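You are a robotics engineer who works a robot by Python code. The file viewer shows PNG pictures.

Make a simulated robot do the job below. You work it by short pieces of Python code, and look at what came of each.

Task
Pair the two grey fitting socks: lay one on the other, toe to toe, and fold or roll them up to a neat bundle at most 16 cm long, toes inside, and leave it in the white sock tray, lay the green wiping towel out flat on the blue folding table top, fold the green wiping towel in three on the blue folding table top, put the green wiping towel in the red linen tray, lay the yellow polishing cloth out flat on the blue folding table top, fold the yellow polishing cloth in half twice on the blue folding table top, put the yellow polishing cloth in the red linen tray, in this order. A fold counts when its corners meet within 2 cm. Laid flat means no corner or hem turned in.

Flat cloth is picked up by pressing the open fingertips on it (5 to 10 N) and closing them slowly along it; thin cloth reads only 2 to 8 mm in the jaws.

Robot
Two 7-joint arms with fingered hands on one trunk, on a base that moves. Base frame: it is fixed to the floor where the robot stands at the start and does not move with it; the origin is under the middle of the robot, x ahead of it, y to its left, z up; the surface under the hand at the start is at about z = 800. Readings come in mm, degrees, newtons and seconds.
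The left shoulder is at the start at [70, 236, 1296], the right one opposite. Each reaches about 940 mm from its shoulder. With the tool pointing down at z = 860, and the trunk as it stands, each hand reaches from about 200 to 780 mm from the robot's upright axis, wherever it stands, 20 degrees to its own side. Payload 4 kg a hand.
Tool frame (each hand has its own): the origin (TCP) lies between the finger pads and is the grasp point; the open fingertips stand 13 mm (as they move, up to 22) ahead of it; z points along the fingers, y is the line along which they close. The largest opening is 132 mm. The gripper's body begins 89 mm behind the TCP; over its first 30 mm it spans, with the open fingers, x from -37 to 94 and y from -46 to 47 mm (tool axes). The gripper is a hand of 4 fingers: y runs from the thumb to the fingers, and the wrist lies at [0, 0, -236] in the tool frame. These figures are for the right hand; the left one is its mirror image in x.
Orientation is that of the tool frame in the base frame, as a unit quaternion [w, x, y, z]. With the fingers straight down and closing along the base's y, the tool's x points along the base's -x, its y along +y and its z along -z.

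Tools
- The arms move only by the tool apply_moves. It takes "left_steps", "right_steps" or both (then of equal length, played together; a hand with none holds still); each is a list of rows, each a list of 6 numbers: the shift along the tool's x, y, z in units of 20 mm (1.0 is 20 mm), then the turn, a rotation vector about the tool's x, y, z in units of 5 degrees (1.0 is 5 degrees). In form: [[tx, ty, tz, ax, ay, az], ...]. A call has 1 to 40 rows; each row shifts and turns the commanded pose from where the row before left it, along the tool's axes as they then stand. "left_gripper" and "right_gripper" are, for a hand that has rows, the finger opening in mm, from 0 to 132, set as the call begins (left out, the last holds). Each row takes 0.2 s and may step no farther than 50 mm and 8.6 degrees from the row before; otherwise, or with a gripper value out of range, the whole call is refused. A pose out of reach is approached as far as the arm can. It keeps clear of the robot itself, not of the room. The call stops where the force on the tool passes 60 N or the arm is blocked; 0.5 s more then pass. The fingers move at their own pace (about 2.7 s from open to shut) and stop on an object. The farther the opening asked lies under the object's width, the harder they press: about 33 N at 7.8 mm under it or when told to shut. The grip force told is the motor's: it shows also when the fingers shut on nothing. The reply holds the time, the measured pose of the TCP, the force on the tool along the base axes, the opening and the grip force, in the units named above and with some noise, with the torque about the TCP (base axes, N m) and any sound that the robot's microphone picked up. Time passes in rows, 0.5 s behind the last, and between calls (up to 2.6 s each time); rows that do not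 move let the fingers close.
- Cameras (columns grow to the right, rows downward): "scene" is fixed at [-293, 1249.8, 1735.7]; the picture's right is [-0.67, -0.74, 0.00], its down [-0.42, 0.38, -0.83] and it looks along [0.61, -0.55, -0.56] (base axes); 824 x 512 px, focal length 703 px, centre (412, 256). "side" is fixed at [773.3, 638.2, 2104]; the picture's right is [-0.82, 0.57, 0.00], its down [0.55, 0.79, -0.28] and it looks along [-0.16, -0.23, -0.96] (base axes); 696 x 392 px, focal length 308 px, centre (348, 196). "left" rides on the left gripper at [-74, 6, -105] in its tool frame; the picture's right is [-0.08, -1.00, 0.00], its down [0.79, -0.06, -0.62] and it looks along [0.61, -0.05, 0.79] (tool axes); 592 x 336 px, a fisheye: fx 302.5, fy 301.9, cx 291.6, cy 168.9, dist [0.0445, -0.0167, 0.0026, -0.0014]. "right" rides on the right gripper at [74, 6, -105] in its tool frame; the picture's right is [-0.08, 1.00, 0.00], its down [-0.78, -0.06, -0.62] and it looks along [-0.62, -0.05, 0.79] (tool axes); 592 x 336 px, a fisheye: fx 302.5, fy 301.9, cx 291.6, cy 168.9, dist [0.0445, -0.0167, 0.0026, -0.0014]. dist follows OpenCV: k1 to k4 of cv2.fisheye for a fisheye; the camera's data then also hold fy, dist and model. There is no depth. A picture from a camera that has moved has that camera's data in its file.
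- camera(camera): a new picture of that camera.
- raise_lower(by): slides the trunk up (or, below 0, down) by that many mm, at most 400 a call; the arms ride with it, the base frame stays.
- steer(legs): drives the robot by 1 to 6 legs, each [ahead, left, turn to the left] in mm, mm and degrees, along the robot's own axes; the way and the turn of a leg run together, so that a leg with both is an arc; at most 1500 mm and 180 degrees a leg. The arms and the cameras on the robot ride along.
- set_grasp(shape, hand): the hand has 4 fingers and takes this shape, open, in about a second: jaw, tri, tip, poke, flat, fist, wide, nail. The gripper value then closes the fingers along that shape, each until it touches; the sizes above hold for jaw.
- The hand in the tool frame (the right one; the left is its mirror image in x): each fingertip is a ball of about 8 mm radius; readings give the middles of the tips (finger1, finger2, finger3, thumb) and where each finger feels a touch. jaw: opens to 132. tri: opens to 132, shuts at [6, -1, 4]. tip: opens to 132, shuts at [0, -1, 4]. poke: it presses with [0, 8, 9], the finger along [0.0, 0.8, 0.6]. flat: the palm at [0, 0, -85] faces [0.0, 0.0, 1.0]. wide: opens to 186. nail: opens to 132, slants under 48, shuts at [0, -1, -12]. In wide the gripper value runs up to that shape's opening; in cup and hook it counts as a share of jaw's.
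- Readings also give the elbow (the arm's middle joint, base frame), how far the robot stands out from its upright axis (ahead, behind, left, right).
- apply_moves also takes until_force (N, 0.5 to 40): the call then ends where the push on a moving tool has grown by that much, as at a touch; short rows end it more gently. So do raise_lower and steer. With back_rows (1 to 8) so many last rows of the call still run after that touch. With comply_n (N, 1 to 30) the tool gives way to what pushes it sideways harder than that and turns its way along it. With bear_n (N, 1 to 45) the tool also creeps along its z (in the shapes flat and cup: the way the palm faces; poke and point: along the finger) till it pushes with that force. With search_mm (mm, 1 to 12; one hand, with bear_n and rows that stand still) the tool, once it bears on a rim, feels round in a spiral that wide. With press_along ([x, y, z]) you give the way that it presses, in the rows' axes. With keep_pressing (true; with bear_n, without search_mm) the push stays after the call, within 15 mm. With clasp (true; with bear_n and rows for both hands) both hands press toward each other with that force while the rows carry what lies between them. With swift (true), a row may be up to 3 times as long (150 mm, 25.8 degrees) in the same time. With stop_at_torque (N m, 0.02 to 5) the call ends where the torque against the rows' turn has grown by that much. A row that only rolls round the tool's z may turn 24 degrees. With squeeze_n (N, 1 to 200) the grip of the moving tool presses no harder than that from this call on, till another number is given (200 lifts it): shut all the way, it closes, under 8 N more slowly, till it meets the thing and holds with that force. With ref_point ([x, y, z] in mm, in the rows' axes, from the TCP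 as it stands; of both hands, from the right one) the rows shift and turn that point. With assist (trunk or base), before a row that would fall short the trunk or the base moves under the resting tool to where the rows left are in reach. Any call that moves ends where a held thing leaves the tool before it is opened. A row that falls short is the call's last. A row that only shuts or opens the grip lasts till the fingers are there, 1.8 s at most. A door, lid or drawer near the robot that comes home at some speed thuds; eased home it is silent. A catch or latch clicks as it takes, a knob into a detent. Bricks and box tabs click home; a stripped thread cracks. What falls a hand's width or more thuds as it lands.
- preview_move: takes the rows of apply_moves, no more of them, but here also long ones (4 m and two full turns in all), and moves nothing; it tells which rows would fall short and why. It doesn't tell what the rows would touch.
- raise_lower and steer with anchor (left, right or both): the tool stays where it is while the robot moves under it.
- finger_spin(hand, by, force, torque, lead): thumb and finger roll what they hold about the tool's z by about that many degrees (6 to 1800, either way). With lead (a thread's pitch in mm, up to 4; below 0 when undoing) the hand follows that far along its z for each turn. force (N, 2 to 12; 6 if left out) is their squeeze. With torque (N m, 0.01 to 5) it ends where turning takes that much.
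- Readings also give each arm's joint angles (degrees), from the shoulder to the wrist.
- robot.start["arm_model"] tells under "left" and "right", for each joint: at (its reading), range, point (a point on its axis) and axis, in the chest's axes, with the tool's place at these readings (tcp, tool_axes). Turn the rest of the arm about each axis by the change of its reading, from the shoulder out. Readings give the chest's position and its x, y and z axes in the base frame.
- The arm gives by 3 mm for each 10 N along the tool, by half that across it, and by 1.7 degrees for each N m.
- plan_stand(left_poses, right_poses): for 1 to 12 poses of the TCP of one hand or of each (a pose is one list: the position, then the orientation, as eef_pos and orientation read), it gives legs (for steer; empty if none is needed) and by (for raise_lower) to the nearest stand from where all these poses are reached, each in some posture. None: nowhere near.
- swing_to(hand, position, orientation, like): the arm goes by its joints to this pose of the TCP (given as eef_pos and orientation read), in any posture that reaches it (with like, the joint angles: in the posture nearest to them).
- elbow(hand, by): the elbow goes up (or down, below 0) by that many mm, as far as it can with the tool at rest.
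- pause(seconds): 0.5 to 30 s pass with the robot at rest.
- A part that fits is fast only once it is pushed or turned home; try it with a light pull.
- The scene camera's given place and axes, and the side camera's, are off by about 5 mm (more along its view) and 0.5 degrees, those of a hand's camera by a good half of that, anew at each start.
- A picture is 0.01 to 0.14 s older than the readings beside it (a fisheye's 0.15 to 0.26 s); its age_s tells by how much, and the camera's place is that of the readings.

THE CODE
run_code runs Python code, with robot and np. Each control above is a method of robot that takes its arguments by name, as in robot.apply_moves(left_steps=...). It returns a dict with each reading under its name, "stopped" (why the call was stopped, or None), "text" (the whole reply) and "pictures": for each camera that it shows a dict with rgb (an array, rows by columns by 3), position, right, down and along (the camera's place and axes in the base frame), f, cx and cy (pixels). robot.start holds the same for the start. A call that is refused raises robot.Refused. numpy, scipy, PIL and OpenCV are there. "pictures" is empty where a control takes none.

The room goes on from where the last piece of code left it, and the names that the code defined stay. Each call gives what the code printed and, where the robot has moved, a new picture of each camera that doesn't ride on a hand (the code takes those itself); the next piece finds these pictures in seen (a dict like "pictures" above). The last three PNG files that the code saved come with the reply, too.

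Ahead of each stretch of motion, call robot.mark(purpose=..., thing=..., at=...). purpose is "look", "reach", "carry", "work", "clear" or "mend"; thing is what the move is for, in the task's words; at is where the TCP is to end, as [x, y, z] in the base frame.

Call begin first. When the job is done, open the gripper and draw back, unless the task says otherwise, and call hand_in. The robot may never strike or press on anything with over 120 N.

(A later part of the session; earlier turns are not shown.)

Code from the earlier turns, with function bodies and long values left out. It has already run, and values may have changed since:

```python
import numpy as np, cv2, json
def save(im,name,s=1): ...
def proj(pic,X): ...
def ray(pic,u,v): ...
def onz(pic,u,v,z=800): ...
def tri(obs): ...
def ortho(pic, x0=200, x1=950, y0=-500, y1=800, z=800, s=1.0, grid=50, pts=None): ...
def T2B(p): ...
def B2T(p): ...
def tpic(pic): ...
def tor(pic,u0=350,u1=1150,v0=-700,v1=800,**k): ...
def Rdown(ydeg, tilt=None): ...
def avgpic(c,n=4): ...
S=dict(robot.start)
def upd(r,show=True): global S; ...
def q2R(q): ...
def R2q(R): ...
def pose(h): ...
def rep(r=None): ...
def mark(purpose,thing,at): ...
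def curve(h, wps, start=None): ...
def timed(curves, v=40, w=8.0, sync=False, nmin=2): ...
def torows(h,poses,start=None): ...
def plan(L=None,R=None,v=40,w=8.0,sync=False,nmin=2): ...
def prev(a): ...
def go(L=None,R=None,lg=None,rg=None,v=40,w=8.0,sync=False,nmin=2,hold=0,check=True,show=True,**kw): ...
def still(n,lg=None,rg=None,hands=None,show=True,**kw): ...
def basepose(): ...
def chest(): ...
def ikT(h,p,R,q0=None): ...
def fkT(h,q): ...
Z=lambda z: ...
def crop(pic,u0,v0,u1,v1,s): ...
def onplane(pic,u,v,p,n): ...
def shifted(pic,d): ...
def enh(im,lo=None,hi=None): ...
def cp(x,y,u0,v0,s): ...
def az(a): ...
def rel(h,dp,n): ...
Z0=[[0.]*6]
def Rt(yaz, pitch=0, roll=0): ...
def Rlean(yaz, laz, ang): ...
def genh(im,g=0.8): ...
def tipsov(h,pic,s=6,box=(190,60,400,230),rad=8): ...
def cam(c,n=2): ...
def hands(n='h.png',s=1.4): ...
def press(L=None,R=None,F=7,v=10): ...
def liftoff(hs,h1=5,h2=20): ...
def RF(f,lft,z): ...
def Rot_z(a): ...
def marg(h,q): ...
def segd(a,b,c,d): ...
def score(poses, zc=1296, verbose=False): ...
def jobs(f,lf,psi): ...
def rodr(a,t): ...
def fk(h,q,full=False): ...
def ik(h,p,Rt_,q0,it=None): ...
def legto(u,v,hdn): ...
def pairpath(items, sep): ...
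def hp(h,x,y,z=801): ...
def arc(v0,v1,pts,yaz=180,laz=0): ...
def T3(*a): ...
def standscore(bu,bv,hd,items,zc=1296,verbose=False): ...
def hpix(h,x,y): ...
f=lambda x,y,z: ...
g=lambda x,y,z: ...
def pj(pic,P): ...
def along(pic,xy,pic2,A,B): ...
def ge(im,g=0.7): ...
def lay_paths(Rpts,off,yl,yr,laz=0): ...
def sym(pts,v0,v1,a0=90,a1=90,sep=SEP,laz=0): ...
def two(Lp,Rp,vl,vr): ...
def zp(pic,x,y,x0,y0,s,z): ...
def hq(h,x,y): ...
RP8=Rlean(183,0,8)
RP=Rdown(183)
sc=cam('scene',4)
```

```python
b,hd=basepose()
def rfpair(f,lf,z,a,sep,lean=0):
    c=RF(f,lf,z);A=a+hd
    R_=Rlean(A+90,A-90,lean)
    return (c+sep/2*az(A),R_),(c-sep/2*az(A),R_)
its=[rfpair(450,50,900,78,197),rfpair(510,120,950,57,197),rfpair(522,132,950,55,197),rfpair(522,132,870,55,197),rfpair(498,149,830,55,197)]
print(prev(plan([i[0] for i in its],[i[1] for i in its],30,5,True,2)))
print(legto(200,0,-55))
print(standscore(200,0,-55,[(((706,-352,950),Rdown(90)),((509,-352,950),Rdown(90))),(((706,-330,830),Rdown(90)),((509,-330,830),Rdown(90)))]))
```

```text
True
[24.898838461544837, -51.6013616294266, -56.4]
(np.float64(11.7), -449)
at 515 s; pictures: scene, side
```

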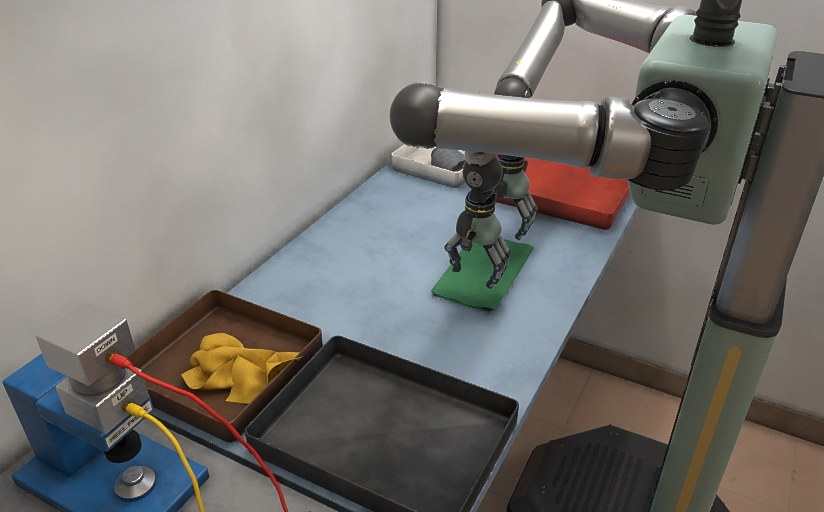

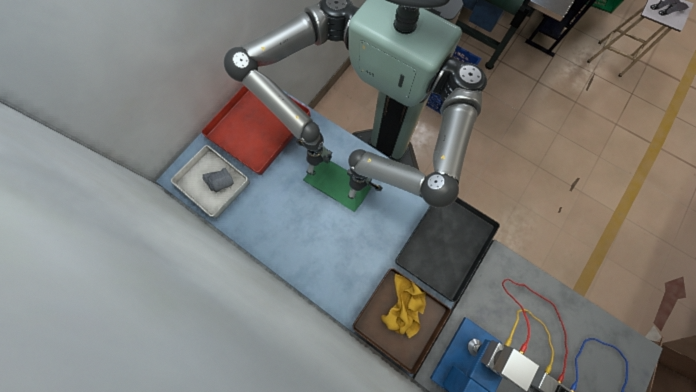

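```python
mark('reach','green wiping towel',[609,50,818])
go(L=[((605,148,830),RP)],R=[((614,-49,830),RP)],v=20,sync=True,show=False)
press(L=((605,148,820),RP),R=((614,-49,820),RP),F=6)
still(17,lg=0,rg=0,bear_n=6,squeeze_n=7.5)
l,r=hands('h.png')
sc=cam('scene',2)
save(genh(crop(sc,410,190,560,330,7),0.75),'sc.png')
print([ln for ln in S['text'].split('\n') if 'fingertips' in ln or 'touch' in ln])
```

```text
t 518.8 stopped: None
   > left_mean force: [0.55, 0.62, 4.38]
   > right_mean force: [0.16, -0.15, 3.3]
   > left joints allow a turn about the tool's z of: [180.0, -180.0]
   > right joints allow a turn about the tool's z of: [180.0, -170.0]
   > stops so far: 1, the hardest at 92 N
  left [603.1 145.8 817.4] yaz 183.2 z [-0.  0. -1.] F [1.6 0.2 4.7] open 65.3 grip 0.1 q [91, 19, -123, 112, -59, -11, 1]
  right [615.2 -47.9 818.9] yaz 182.8 z [-0.    0.01 -1.  ] F [-0.1  0.8  4.6] open 65.7 grip 0.1 q [91, 24, -124, 112, -58, -11, -6]
left torque in tool axes [-0.2  -0.1  -0.01]
right torque in tool axes [-0.22  0.07  0.  ]
t 523.7 stopped: None
   > left_mean force: [-0.4, -0.67, 5.74]
   > right_mean force: [-1.07, -0.01, 6.13]
   > left joints allow a turn about the tool's z of: [180.0, -180.0]
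   > right joints allow a turn about the tool's z of: [180.0, -170.0]
   > stops so far: 1, the hardest at 92 N
  left [602.1 144.7 817.5] yaz 183.1 z [ 0. -0. -1.] F [-1.1 -1.5  4.9] open 0.0 grip 7.8 q [90, 19, -123, 112, -59, -11, 1]
  right [613.8 -47.6 817.6] yaz 183.0 z [ 0.    0.01 -1.  ] F [-0.6  1.   7.1] open 0.1 grip 7.4 q [91, 24, -124, 112, -58, -12, -6]
['left_fingertips: [[-22.9, 2.1, 3.7], [-0.3, 12.9, 4.2], [23.1, 0.9, 5.1], [-0.5, -5.9, 2.1]]', 'right_fingertips: [[23.1, 0.8, 3.7], [0.4, 9.1, 5.5], [-22.6, 0.8, 5.3], [-0.2, -11.0, 3.5]]']
at 524 s; pictures: scene, side, h.png, sc.png
```

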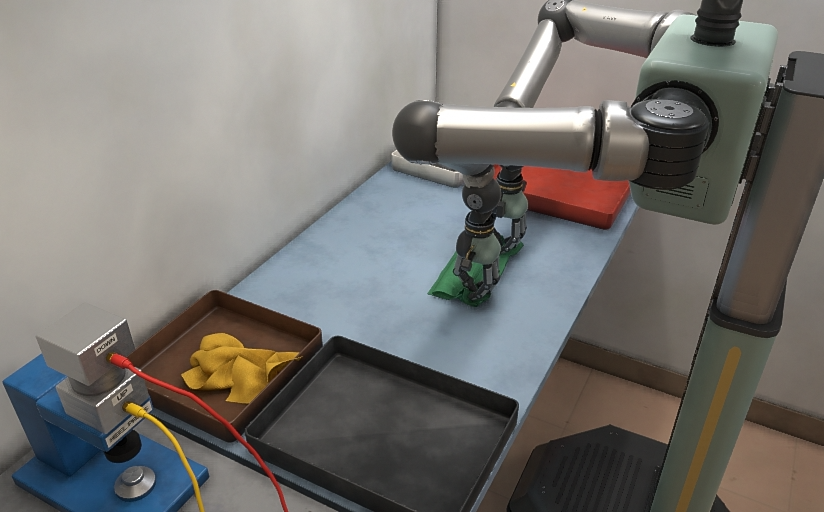

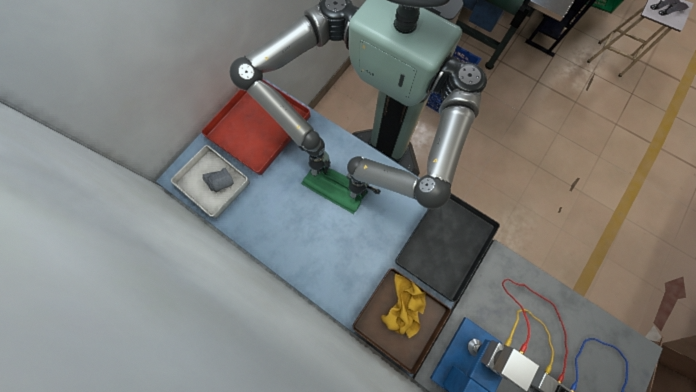

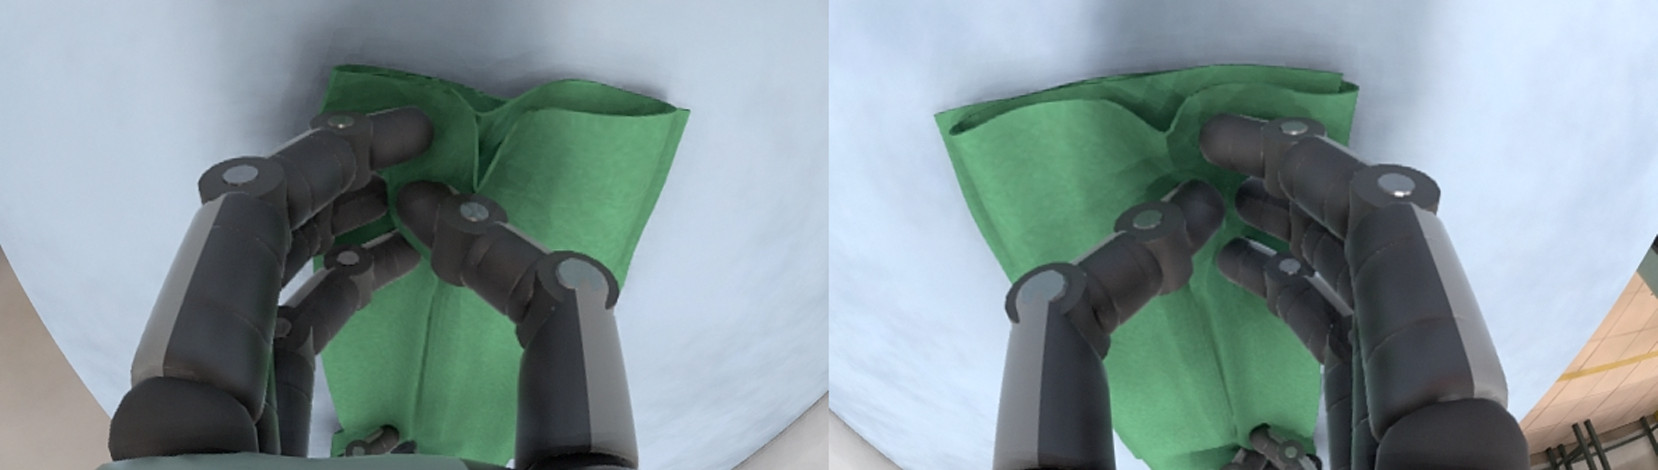

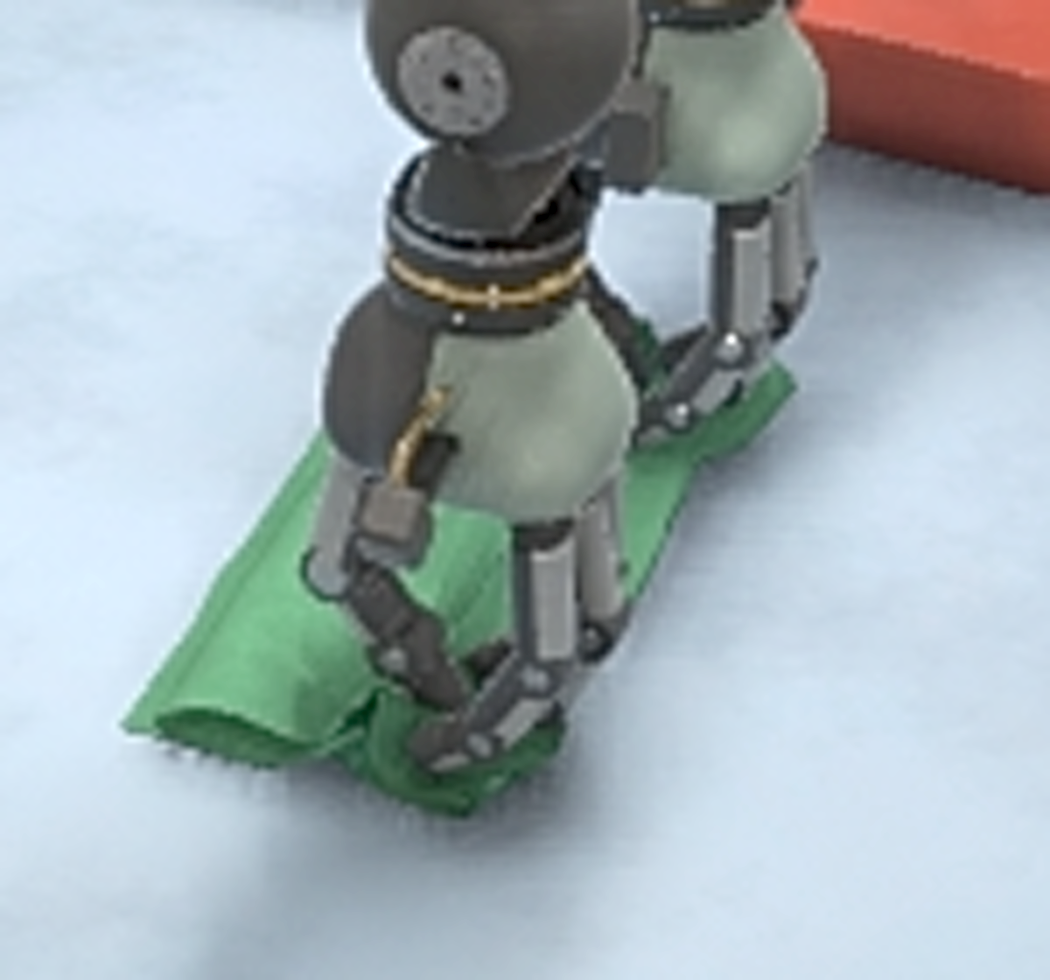

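```python
print('R hem',hp('r',935,114).round(),'crest',hp('r',950,130,812).round(),'crease',hp('r',1358,86,806).round())
print('L hem',hp('l',691,110).round(),'crest',hp('l',677,110,812).round(),'crease',hp('l',333,68,806).round())
l=cam('left',4);r=cam('right',4);sd=cam('side',6)
save(genh(np.vstack([crop(l,200,30,510,200,4.5),crop(r,70,30,380,200,4.5)]),0.6),'hz.png')
save(genh(crop(sd,290,150,380,225,11),0.7),'sd.png')
```

```text
R hem [720. -81. 801.] crest [706. -78. 812.] crease [577. -82. 806.]
L hem [697. 191. 801.] crest [682. 192. 812.] crease [578. 184. 806.]
at 524 s; pictures: hz.png, sd.png
```

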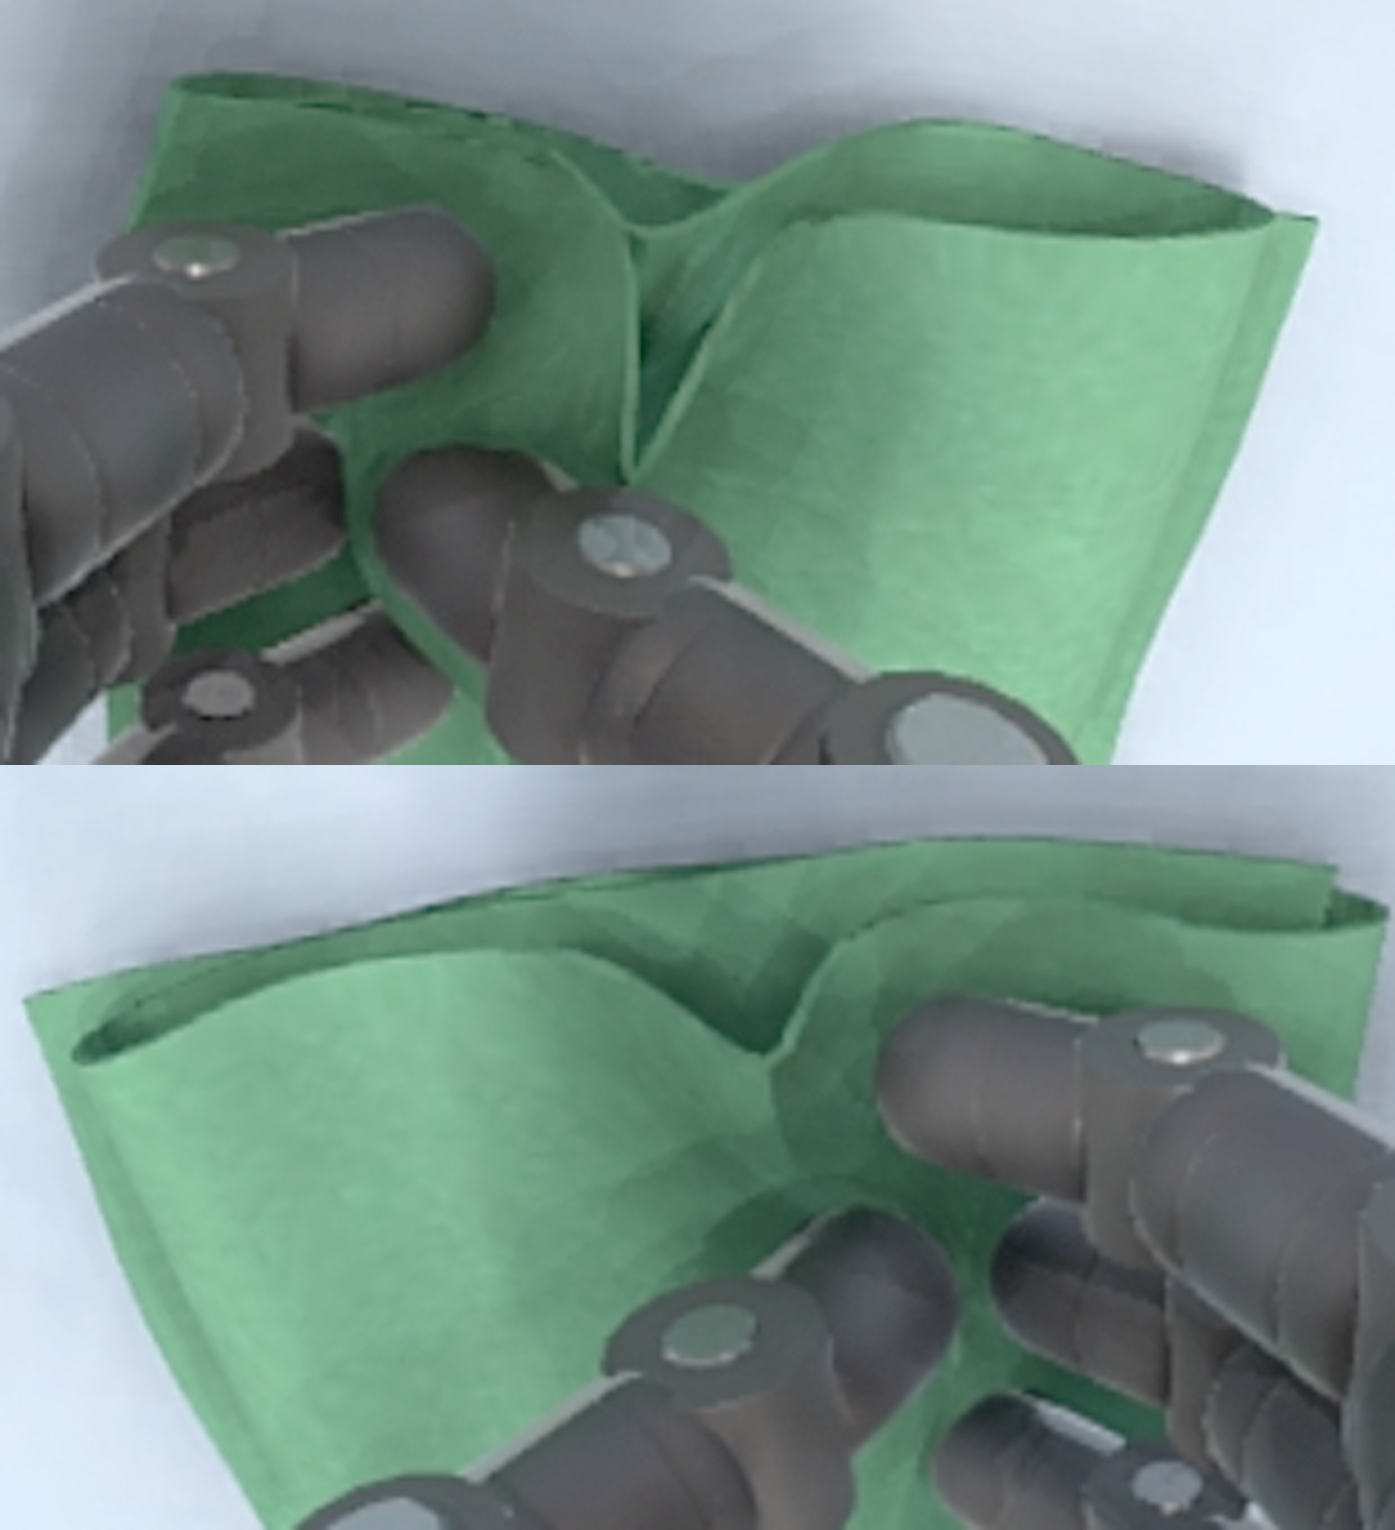

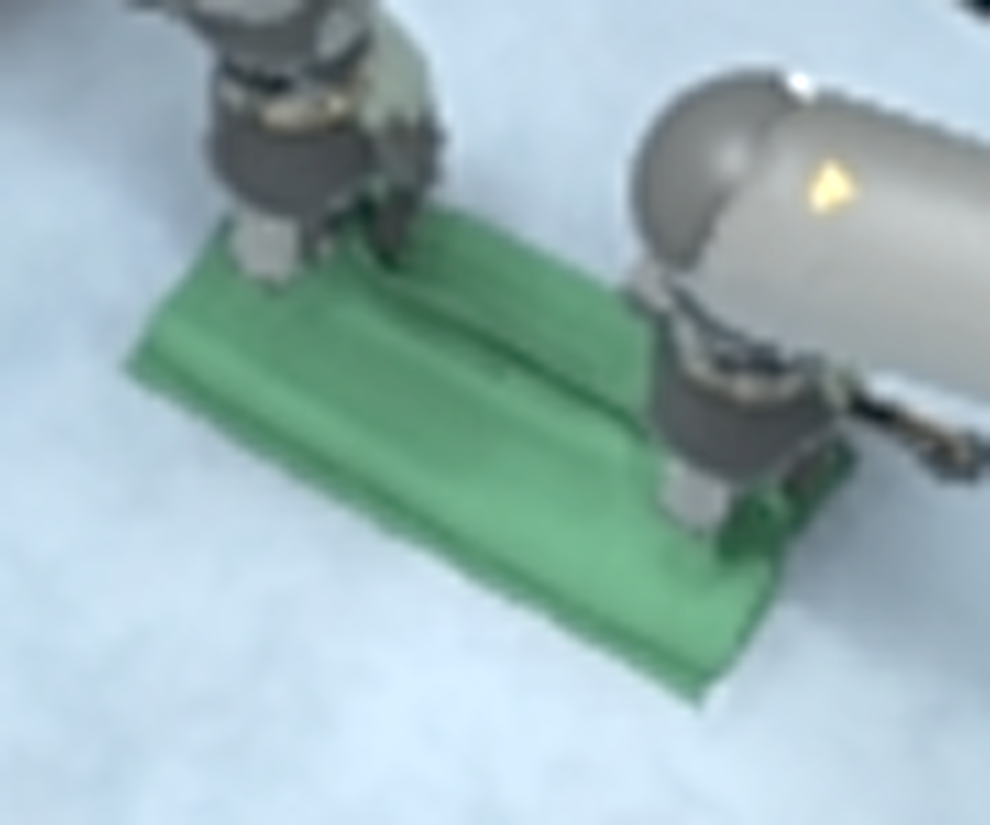

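```python
mark('mend','green wiping towel',[625,50,835])
upd(robot.apply_moves(left_steps=Z0+rel('left',Z(8),3),right_steps=Z0+rel('right',Z(8),3)),False)
still(8,lg=66,rg=66)
l,r=hands('h.png')
sc=cam('scene',2)
save(genh(crop(sc,410,190,560,330,7),0.75),'sc.png')
print([ln for ln in S['text'].split('\n') if 'fingertips' in ln or 'touch' in ln])
```

```text
t 527.7 stopped: None
   > left_mean force: [0.07, -0.34, 0.09]
   > right_mean force: [0.08, 0.34, 0.29]
   > left joints allow a turn about the tool's z of: [180.0, -180.0]
   > right joints allow a turn about the tool's z of: [180.0, -170.0]
   > stops so far: 1, the hardest at 92 N
  left [602.7 146.7 824.1] yaz 183.3 z [ 0.  0. -1.] F [-0.3  0.6  0.3] open 65.4 grip 0.1 q [91, 20, -122, 112, -60, -11, 2]
  right [614.6 -48.3 824.3] yaz 183.0 z [ 0.  0. -1.] F [0.7 0.1 0.5] open 66.0 grip 0.0 q [92, 24, -123, 113, -59, -11, -6]
['left_fingertips: [[-23.1, 41.3, 4.4], [-0.7, 42.2, 4.7], [23.2, 40.2, 5.2], [0.0, -43.1, 3.3]]', 'right_fingertips: [[22.9, 40.8, 4.9], [1.1, 40.6, 5.0], [-23.6, 42.1, 5.4], [0.1, -43.1, 4.3]]']
at 528 s; pictures: scene, side, h.png, sc.png
```

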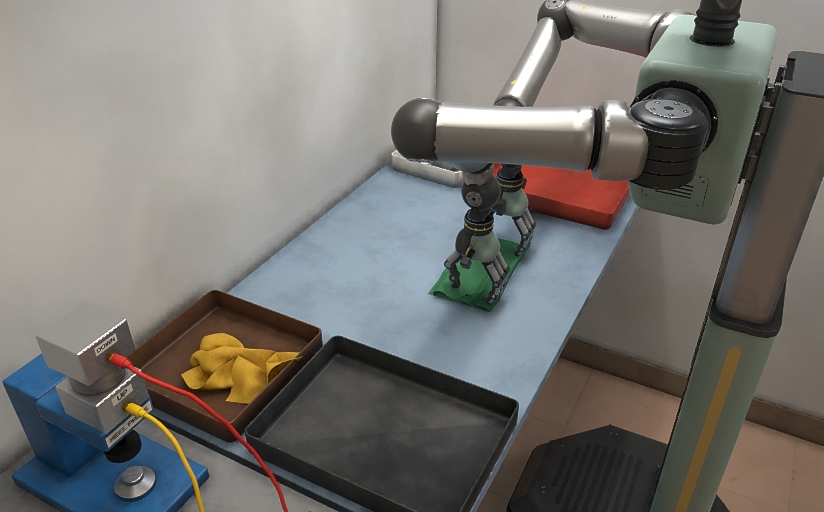

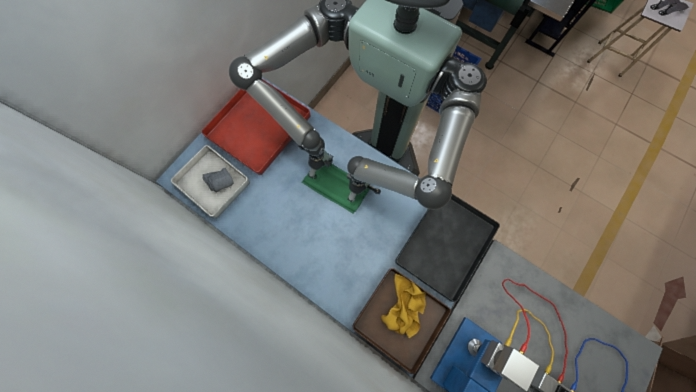

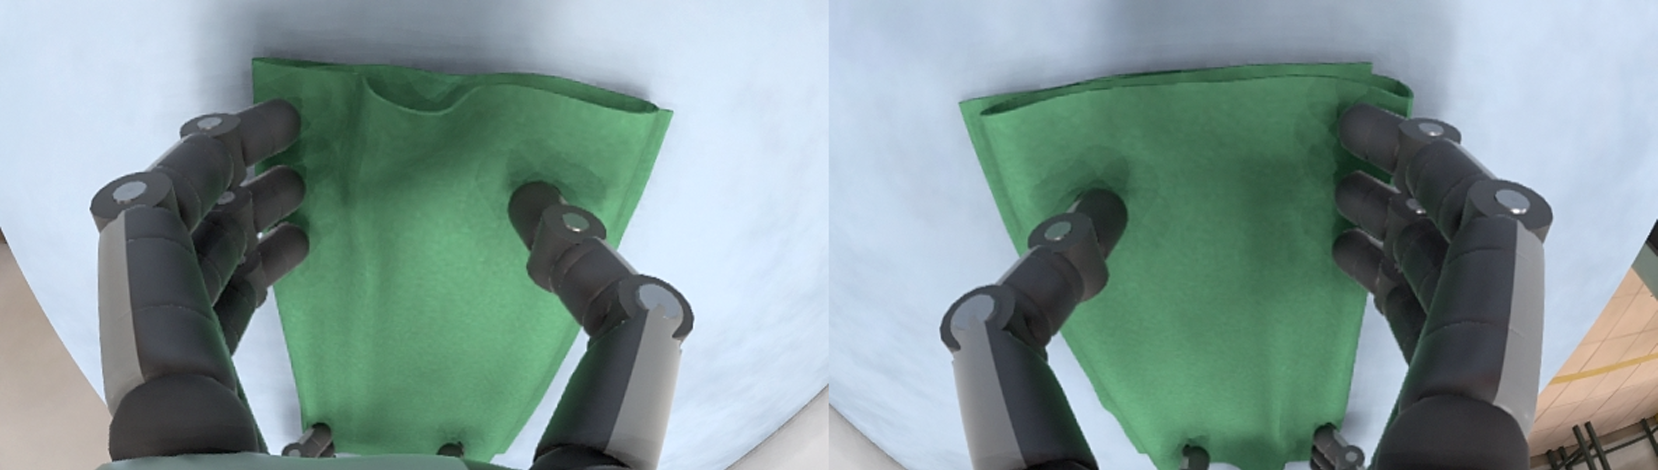

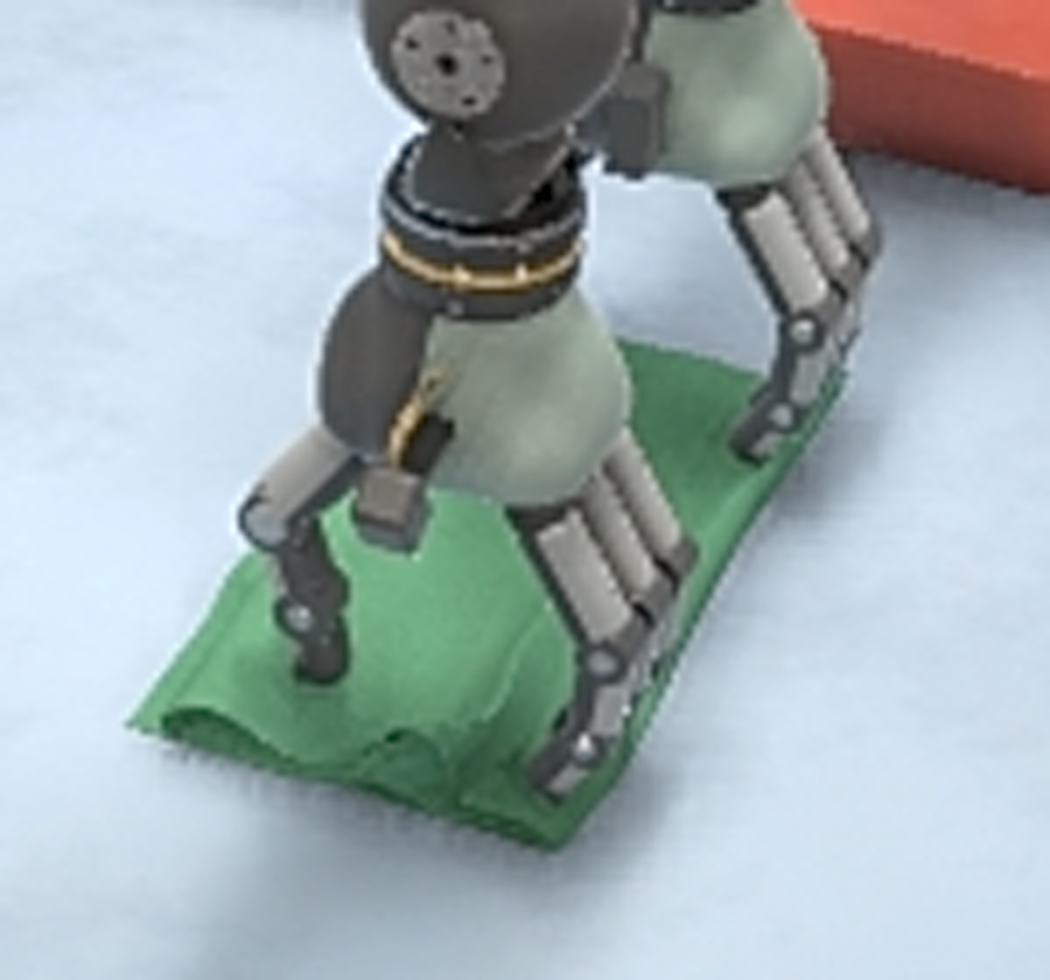

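```python
print('R hem',hp('r',958,102).round(),'crest',hp('r',979,116,810).round(),'crease',hp('r',1412,97,810).round(),'inner',hp('r',1370,62,804).round())
print('L hem',hp('l',673,111).round(),'crest',hp('l',657,110,810).round(),'crease',hp('l',252,58,804).round())
l=cam('left',4);r=cam('right',4)
save(genh(np.vstack([crop(l,170,25,500,135,4.5),crop(r,85,25,415,135,4.5)]),0.6),'hz.png')
```

```text
R hem [714. -83. 801.] crest [700. -80. 810.] crease [560. -80. 810.] inner [573. -89. 804.]
L hem [695. 189. 801.] crest [682. 190. 810.] crease [552. 185. 804.]
at 528 s; pictures: hz.png
```

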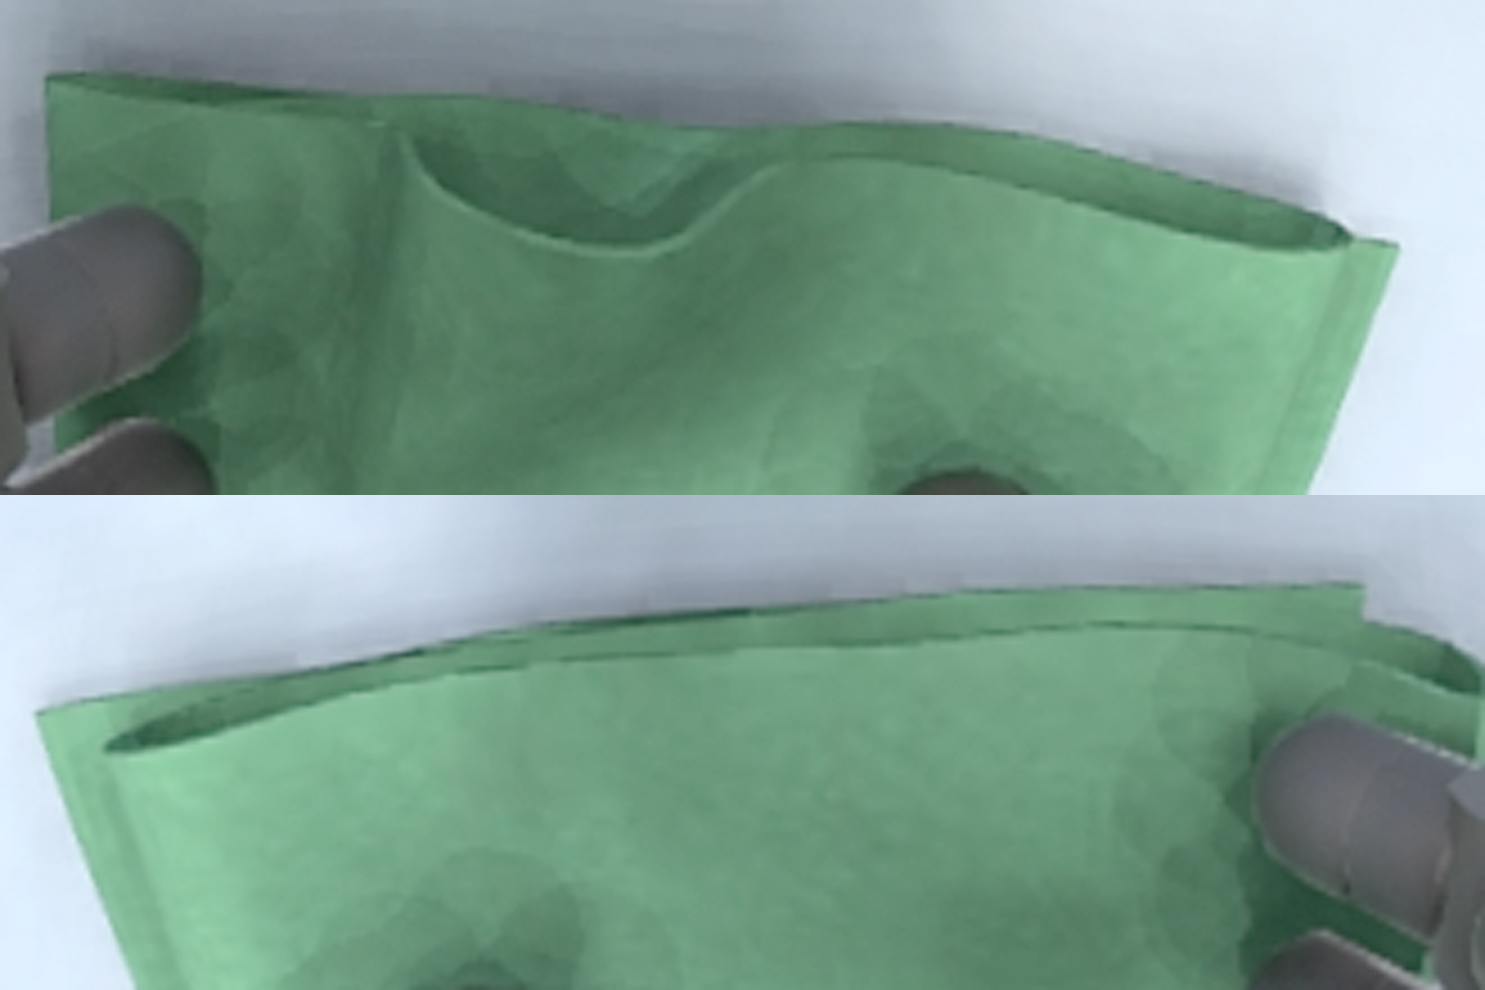

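```python
mark('mend','green wiping towel',[625,50,822])
RQ=Rt(183,2.2)
go(L=[((605,147,823),RQ),((619,147,822),RQ)],R=[((617,-48,823),RQ),((631,-48,822),RQ)],v=4,sync=True)
l=cam('left',3);r=cam('right',3)
save(genh(np.hstack([l['rgb'],r['rgb']]),0.8),'h.png',1.4)
save(genh(np.vstack([crop(l,150,25,500,135,4.4),crop(r,85,25,435,135,4.4)]),0.6),'hz.png')
```

```text
t 529.4 stopped: None
   > left joints allow a turn about the tool's z of: [180.0, -180.0]
   > right joints allow a turn about the tool's z of: [190.0, -170.0]
   > stops so far: 1, the hardest at 92 N
  left [619.4 147.9 821.4] yaz 183.1 z [-0.04  0.   -1.  ] F [ 0.9 -0.3 -1.3] open 65.5 grip 0.0 q [91, 19, -122, 107, -60, -6, -2]
  right [631.5 -48.  822.4] yaz 182.8 z [-0.04 -0.   -1.  ] F [-0.3 -0.4 -0.1] open 66.2 grip 0.0 q [92, 23, -123, 108, -59, -6, -9]
at 529 s; pictures: scene, side, h.png, hz.png
```

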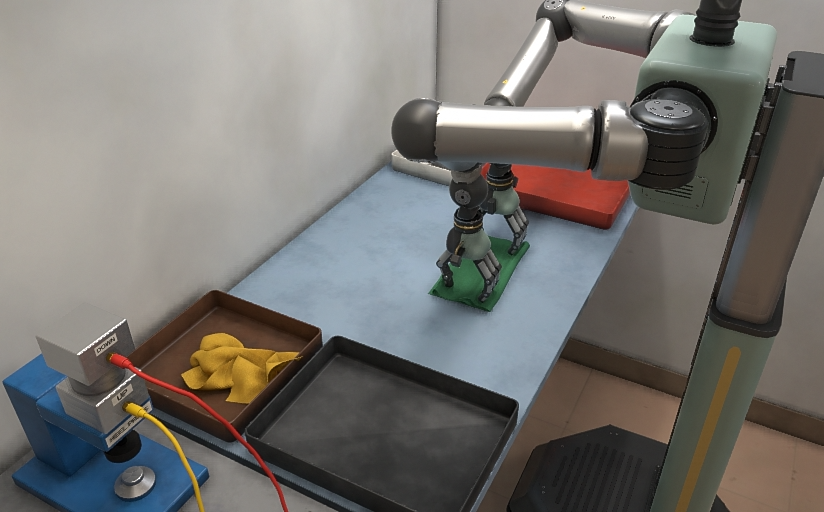

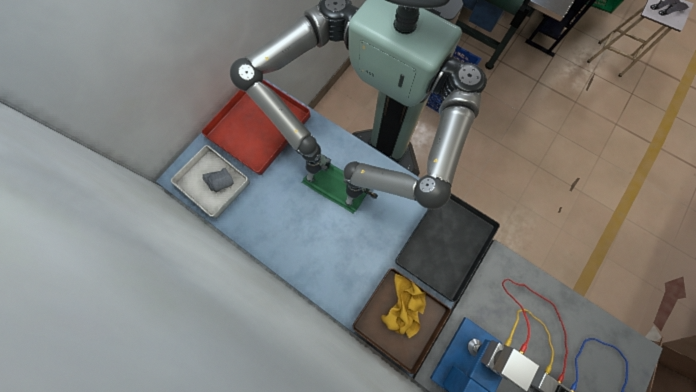

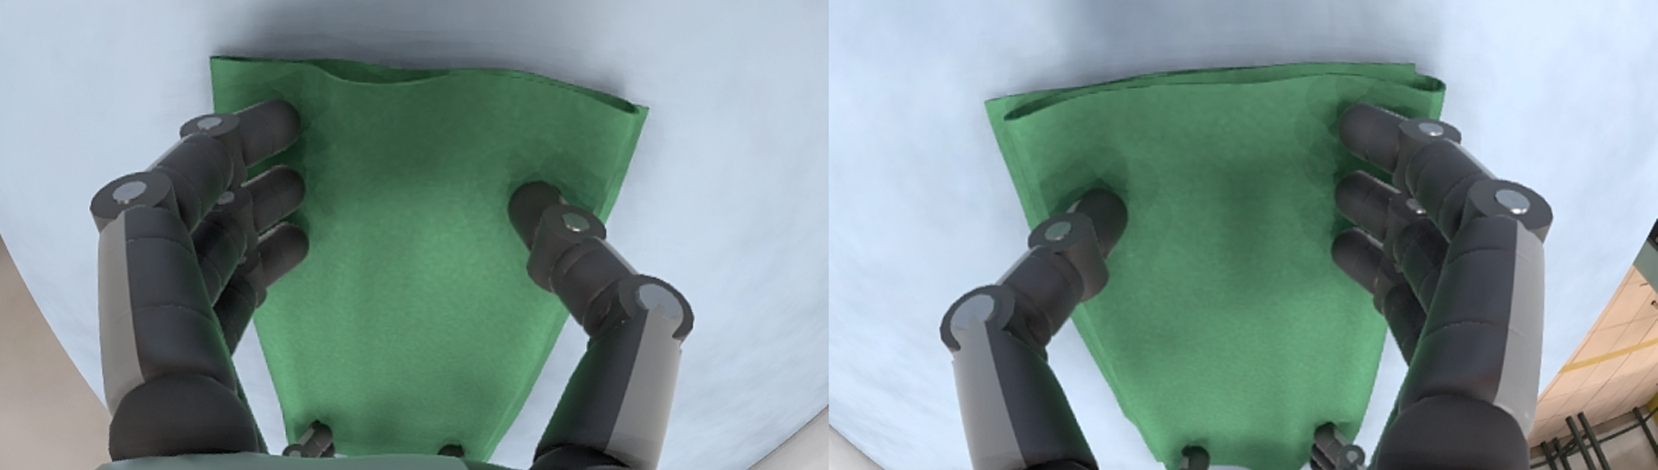

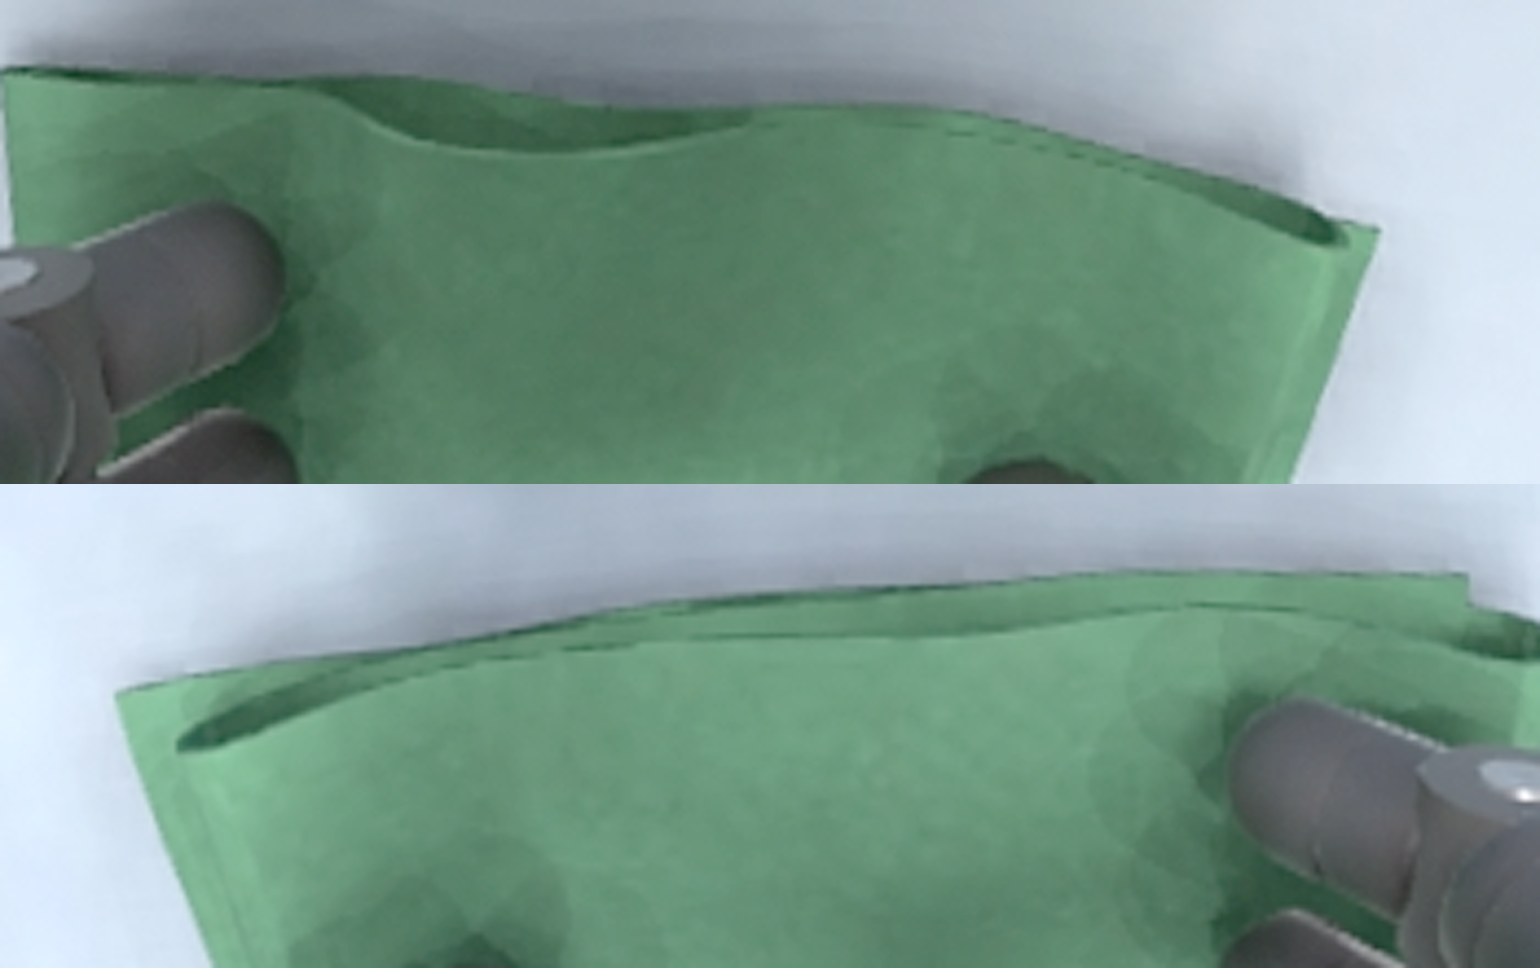

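```python
print('R hem',hp('r',984,101).round(),'crest',hp('r',1004,120,812).round(),'crease',hp('r',1445,85,810).round(),'inner',hp('r',1414,63,804).round())
print('L hem',hp('l',650,107).round(),'crest',hp('l',639,111,810).round(),'crease',hp('l',210,57,804).round())
sc=cam('scene',4)
save(genh(crop(sc,410,210,560,330,7),0.75),'sc.png')
```

```text
R hem [713. -83. 801.] crest [701. -79. 812.] crease [565. -84. 810.] inner [574. -88. 804.]
L hem [697. 190. 801.] crest [688. 190. 810.] crease [554. 185. 804.]
at 529 s; pictures: sc.png
```

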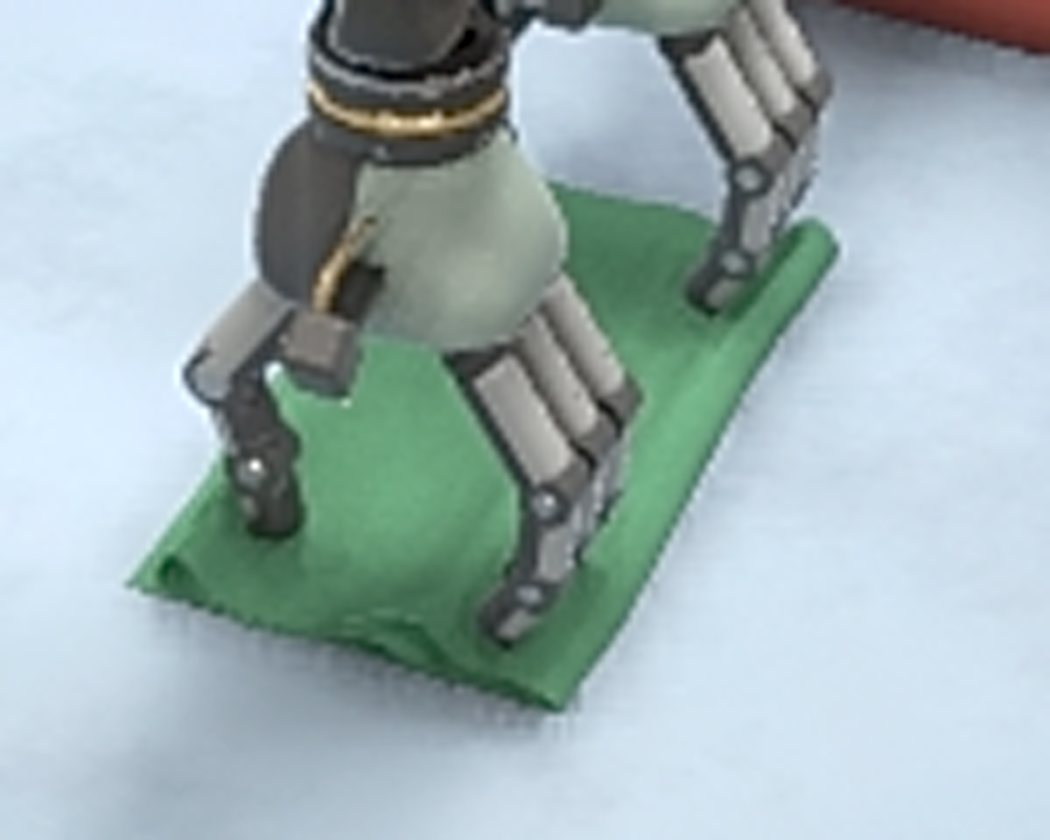

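```python
mark('reach','green wiping towel',[625,50,817])
press(L=((619,147,818.5),RQ),R=((631,-48,818.5),RQ),F=8)
```

```text
t 531.2 stopped: None
   > left_mean force: [0.39, 0.08, 5.92]
   > right_mean force: [-0.17, -0.87, 6.18]
   > left joints allow a turn about the tool's z of: [180.0, -180.0]
   > right joints allow a turn about the tool's z of: [190.0, -170.0]
   > stops so far: 1, the hardest at 92 N
  left [619.4 145.1 815.5] yaz 182.8 z [-0.04 -0.   -1.  ] F [-0.3 -0.5  6.8] open 65.5 grip 0.0 q [90, 19, -122, 107, -59, -7, -3]
  right [630.9 -46.  816.4] yaz 182.8 z [-0.03 -0.   -1.  ] F [-0.3 -1.7  7.9] open 65.6 grip 0.0 q [91, 23, -123, 108, -59, -7, -9]
left torque in tool axes [-0.   -0.06 -0.05]
right torque in tool axes [0.25 0.01 0.04]
at 531 s; pictures: scene, side
```

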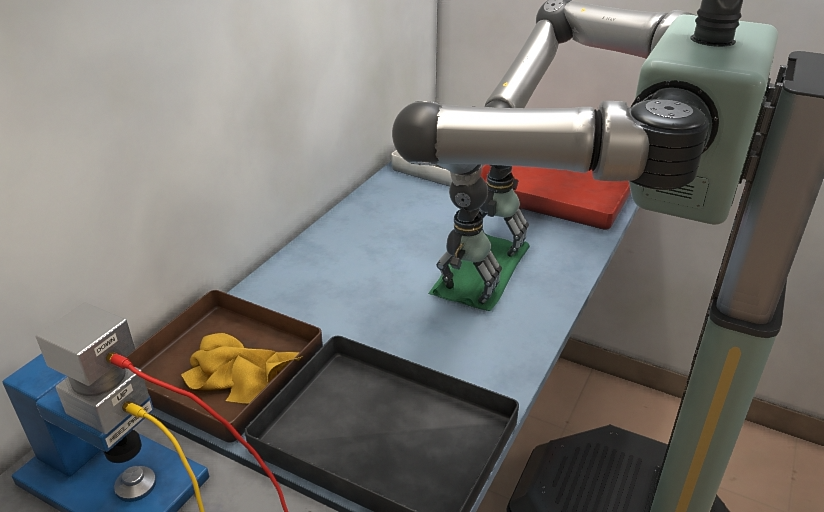

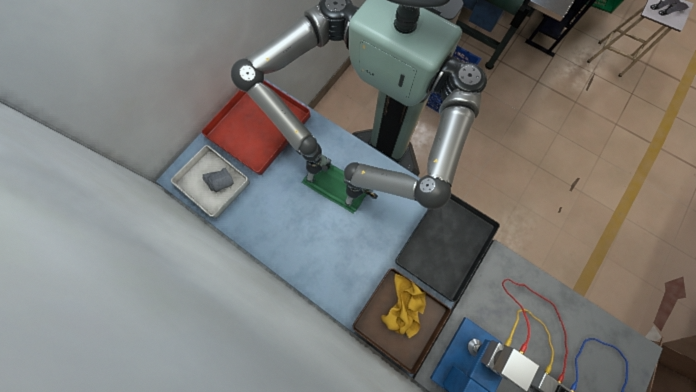

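```python
def tq():
    for h in ['left','right']:
        t=q2R(S[h+'_orientation']).T@np.array(S[h+'_ft_torque']);print(h,'tq',np.round(t,2),'Fz',S[h+'_contact_force'][2],'tips',S[h+'_fingertips'] if h+'_fingertips' in S else '')
def pr(d): return [[0,0,0,-d/5,0,0]]
mark('reach','green wiping towel',[625,50,816])
upd(robot.apply_moves(left_steps=Z0*3,right_steps=pr(-0.9)+Z0*2,bear_n=8),False);tq()
upd(robot.apply_moves(left_steps=pr(0.1)*6,right_steps=pr(0.1)*6,left_gripper=40,right_gripper=40,bear_n=8,squeeze_n=7.5));tq()
l,r=hands('h.png')
```

```text
left tq [ 0.02 -0.11 -0.05] Fz 9.9 tips [[-23.1, 41.3, 4.4], [-0.7, 42.2, 4.7], [23.2, 40.2, 5.2], [0.0, -42.1, 3.6]]
right tq [ 0.06  0.02 -0.01] Fz 6.7 tips [[22.9, 40.8, 4.9], [1.1, 40.6, 5.0], [-23.5, 41.2, 4.6], [0.3, -42.0, 4.2]]
t 533.9 stopped: None
   > left joints allow a turn about the tool's z of: [180.0, -180.0]
   > right joints allow a turn about the tool's z of: [190.0, -170.0]
   > stops so far: 1, the hardest at 92 N
  left [618.  145.6 815.9] yaz 182.9 z [-0.05 -0.   -1.  ] F [-1.1  0.3  6.7] open 35.5 grip 2.2 q [90, 19, -122, 106, -59, -6, -4]
  right [630.  -48.7 815.9] yaz 182.8 z [-0.03 -0.   -1.  ] F [-0.6 -0.7  7.5] open 34.8 grip 2.3 q [91, 23, -123, 108, -59, -7, -9]
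left tq [-0.13 -0.1  -0.02] Fz 6.7 tips [[-23.6, 26.0, 4.7], [-0.4, 24.9, 3.6], [23.1, 23.7, 4.1], [-0.2, -23.0, 1.4]]
right tq [-0.02  0.01  0.01] Fz 7.5 tips [[22.5, 23.9, 4.4], [0.1, 24.2, 3.8], [-23.8, 24.4, 4.2], [0.7, -23.0, 2.5]]
at 534 s; pictures: scene, side, h.png
```

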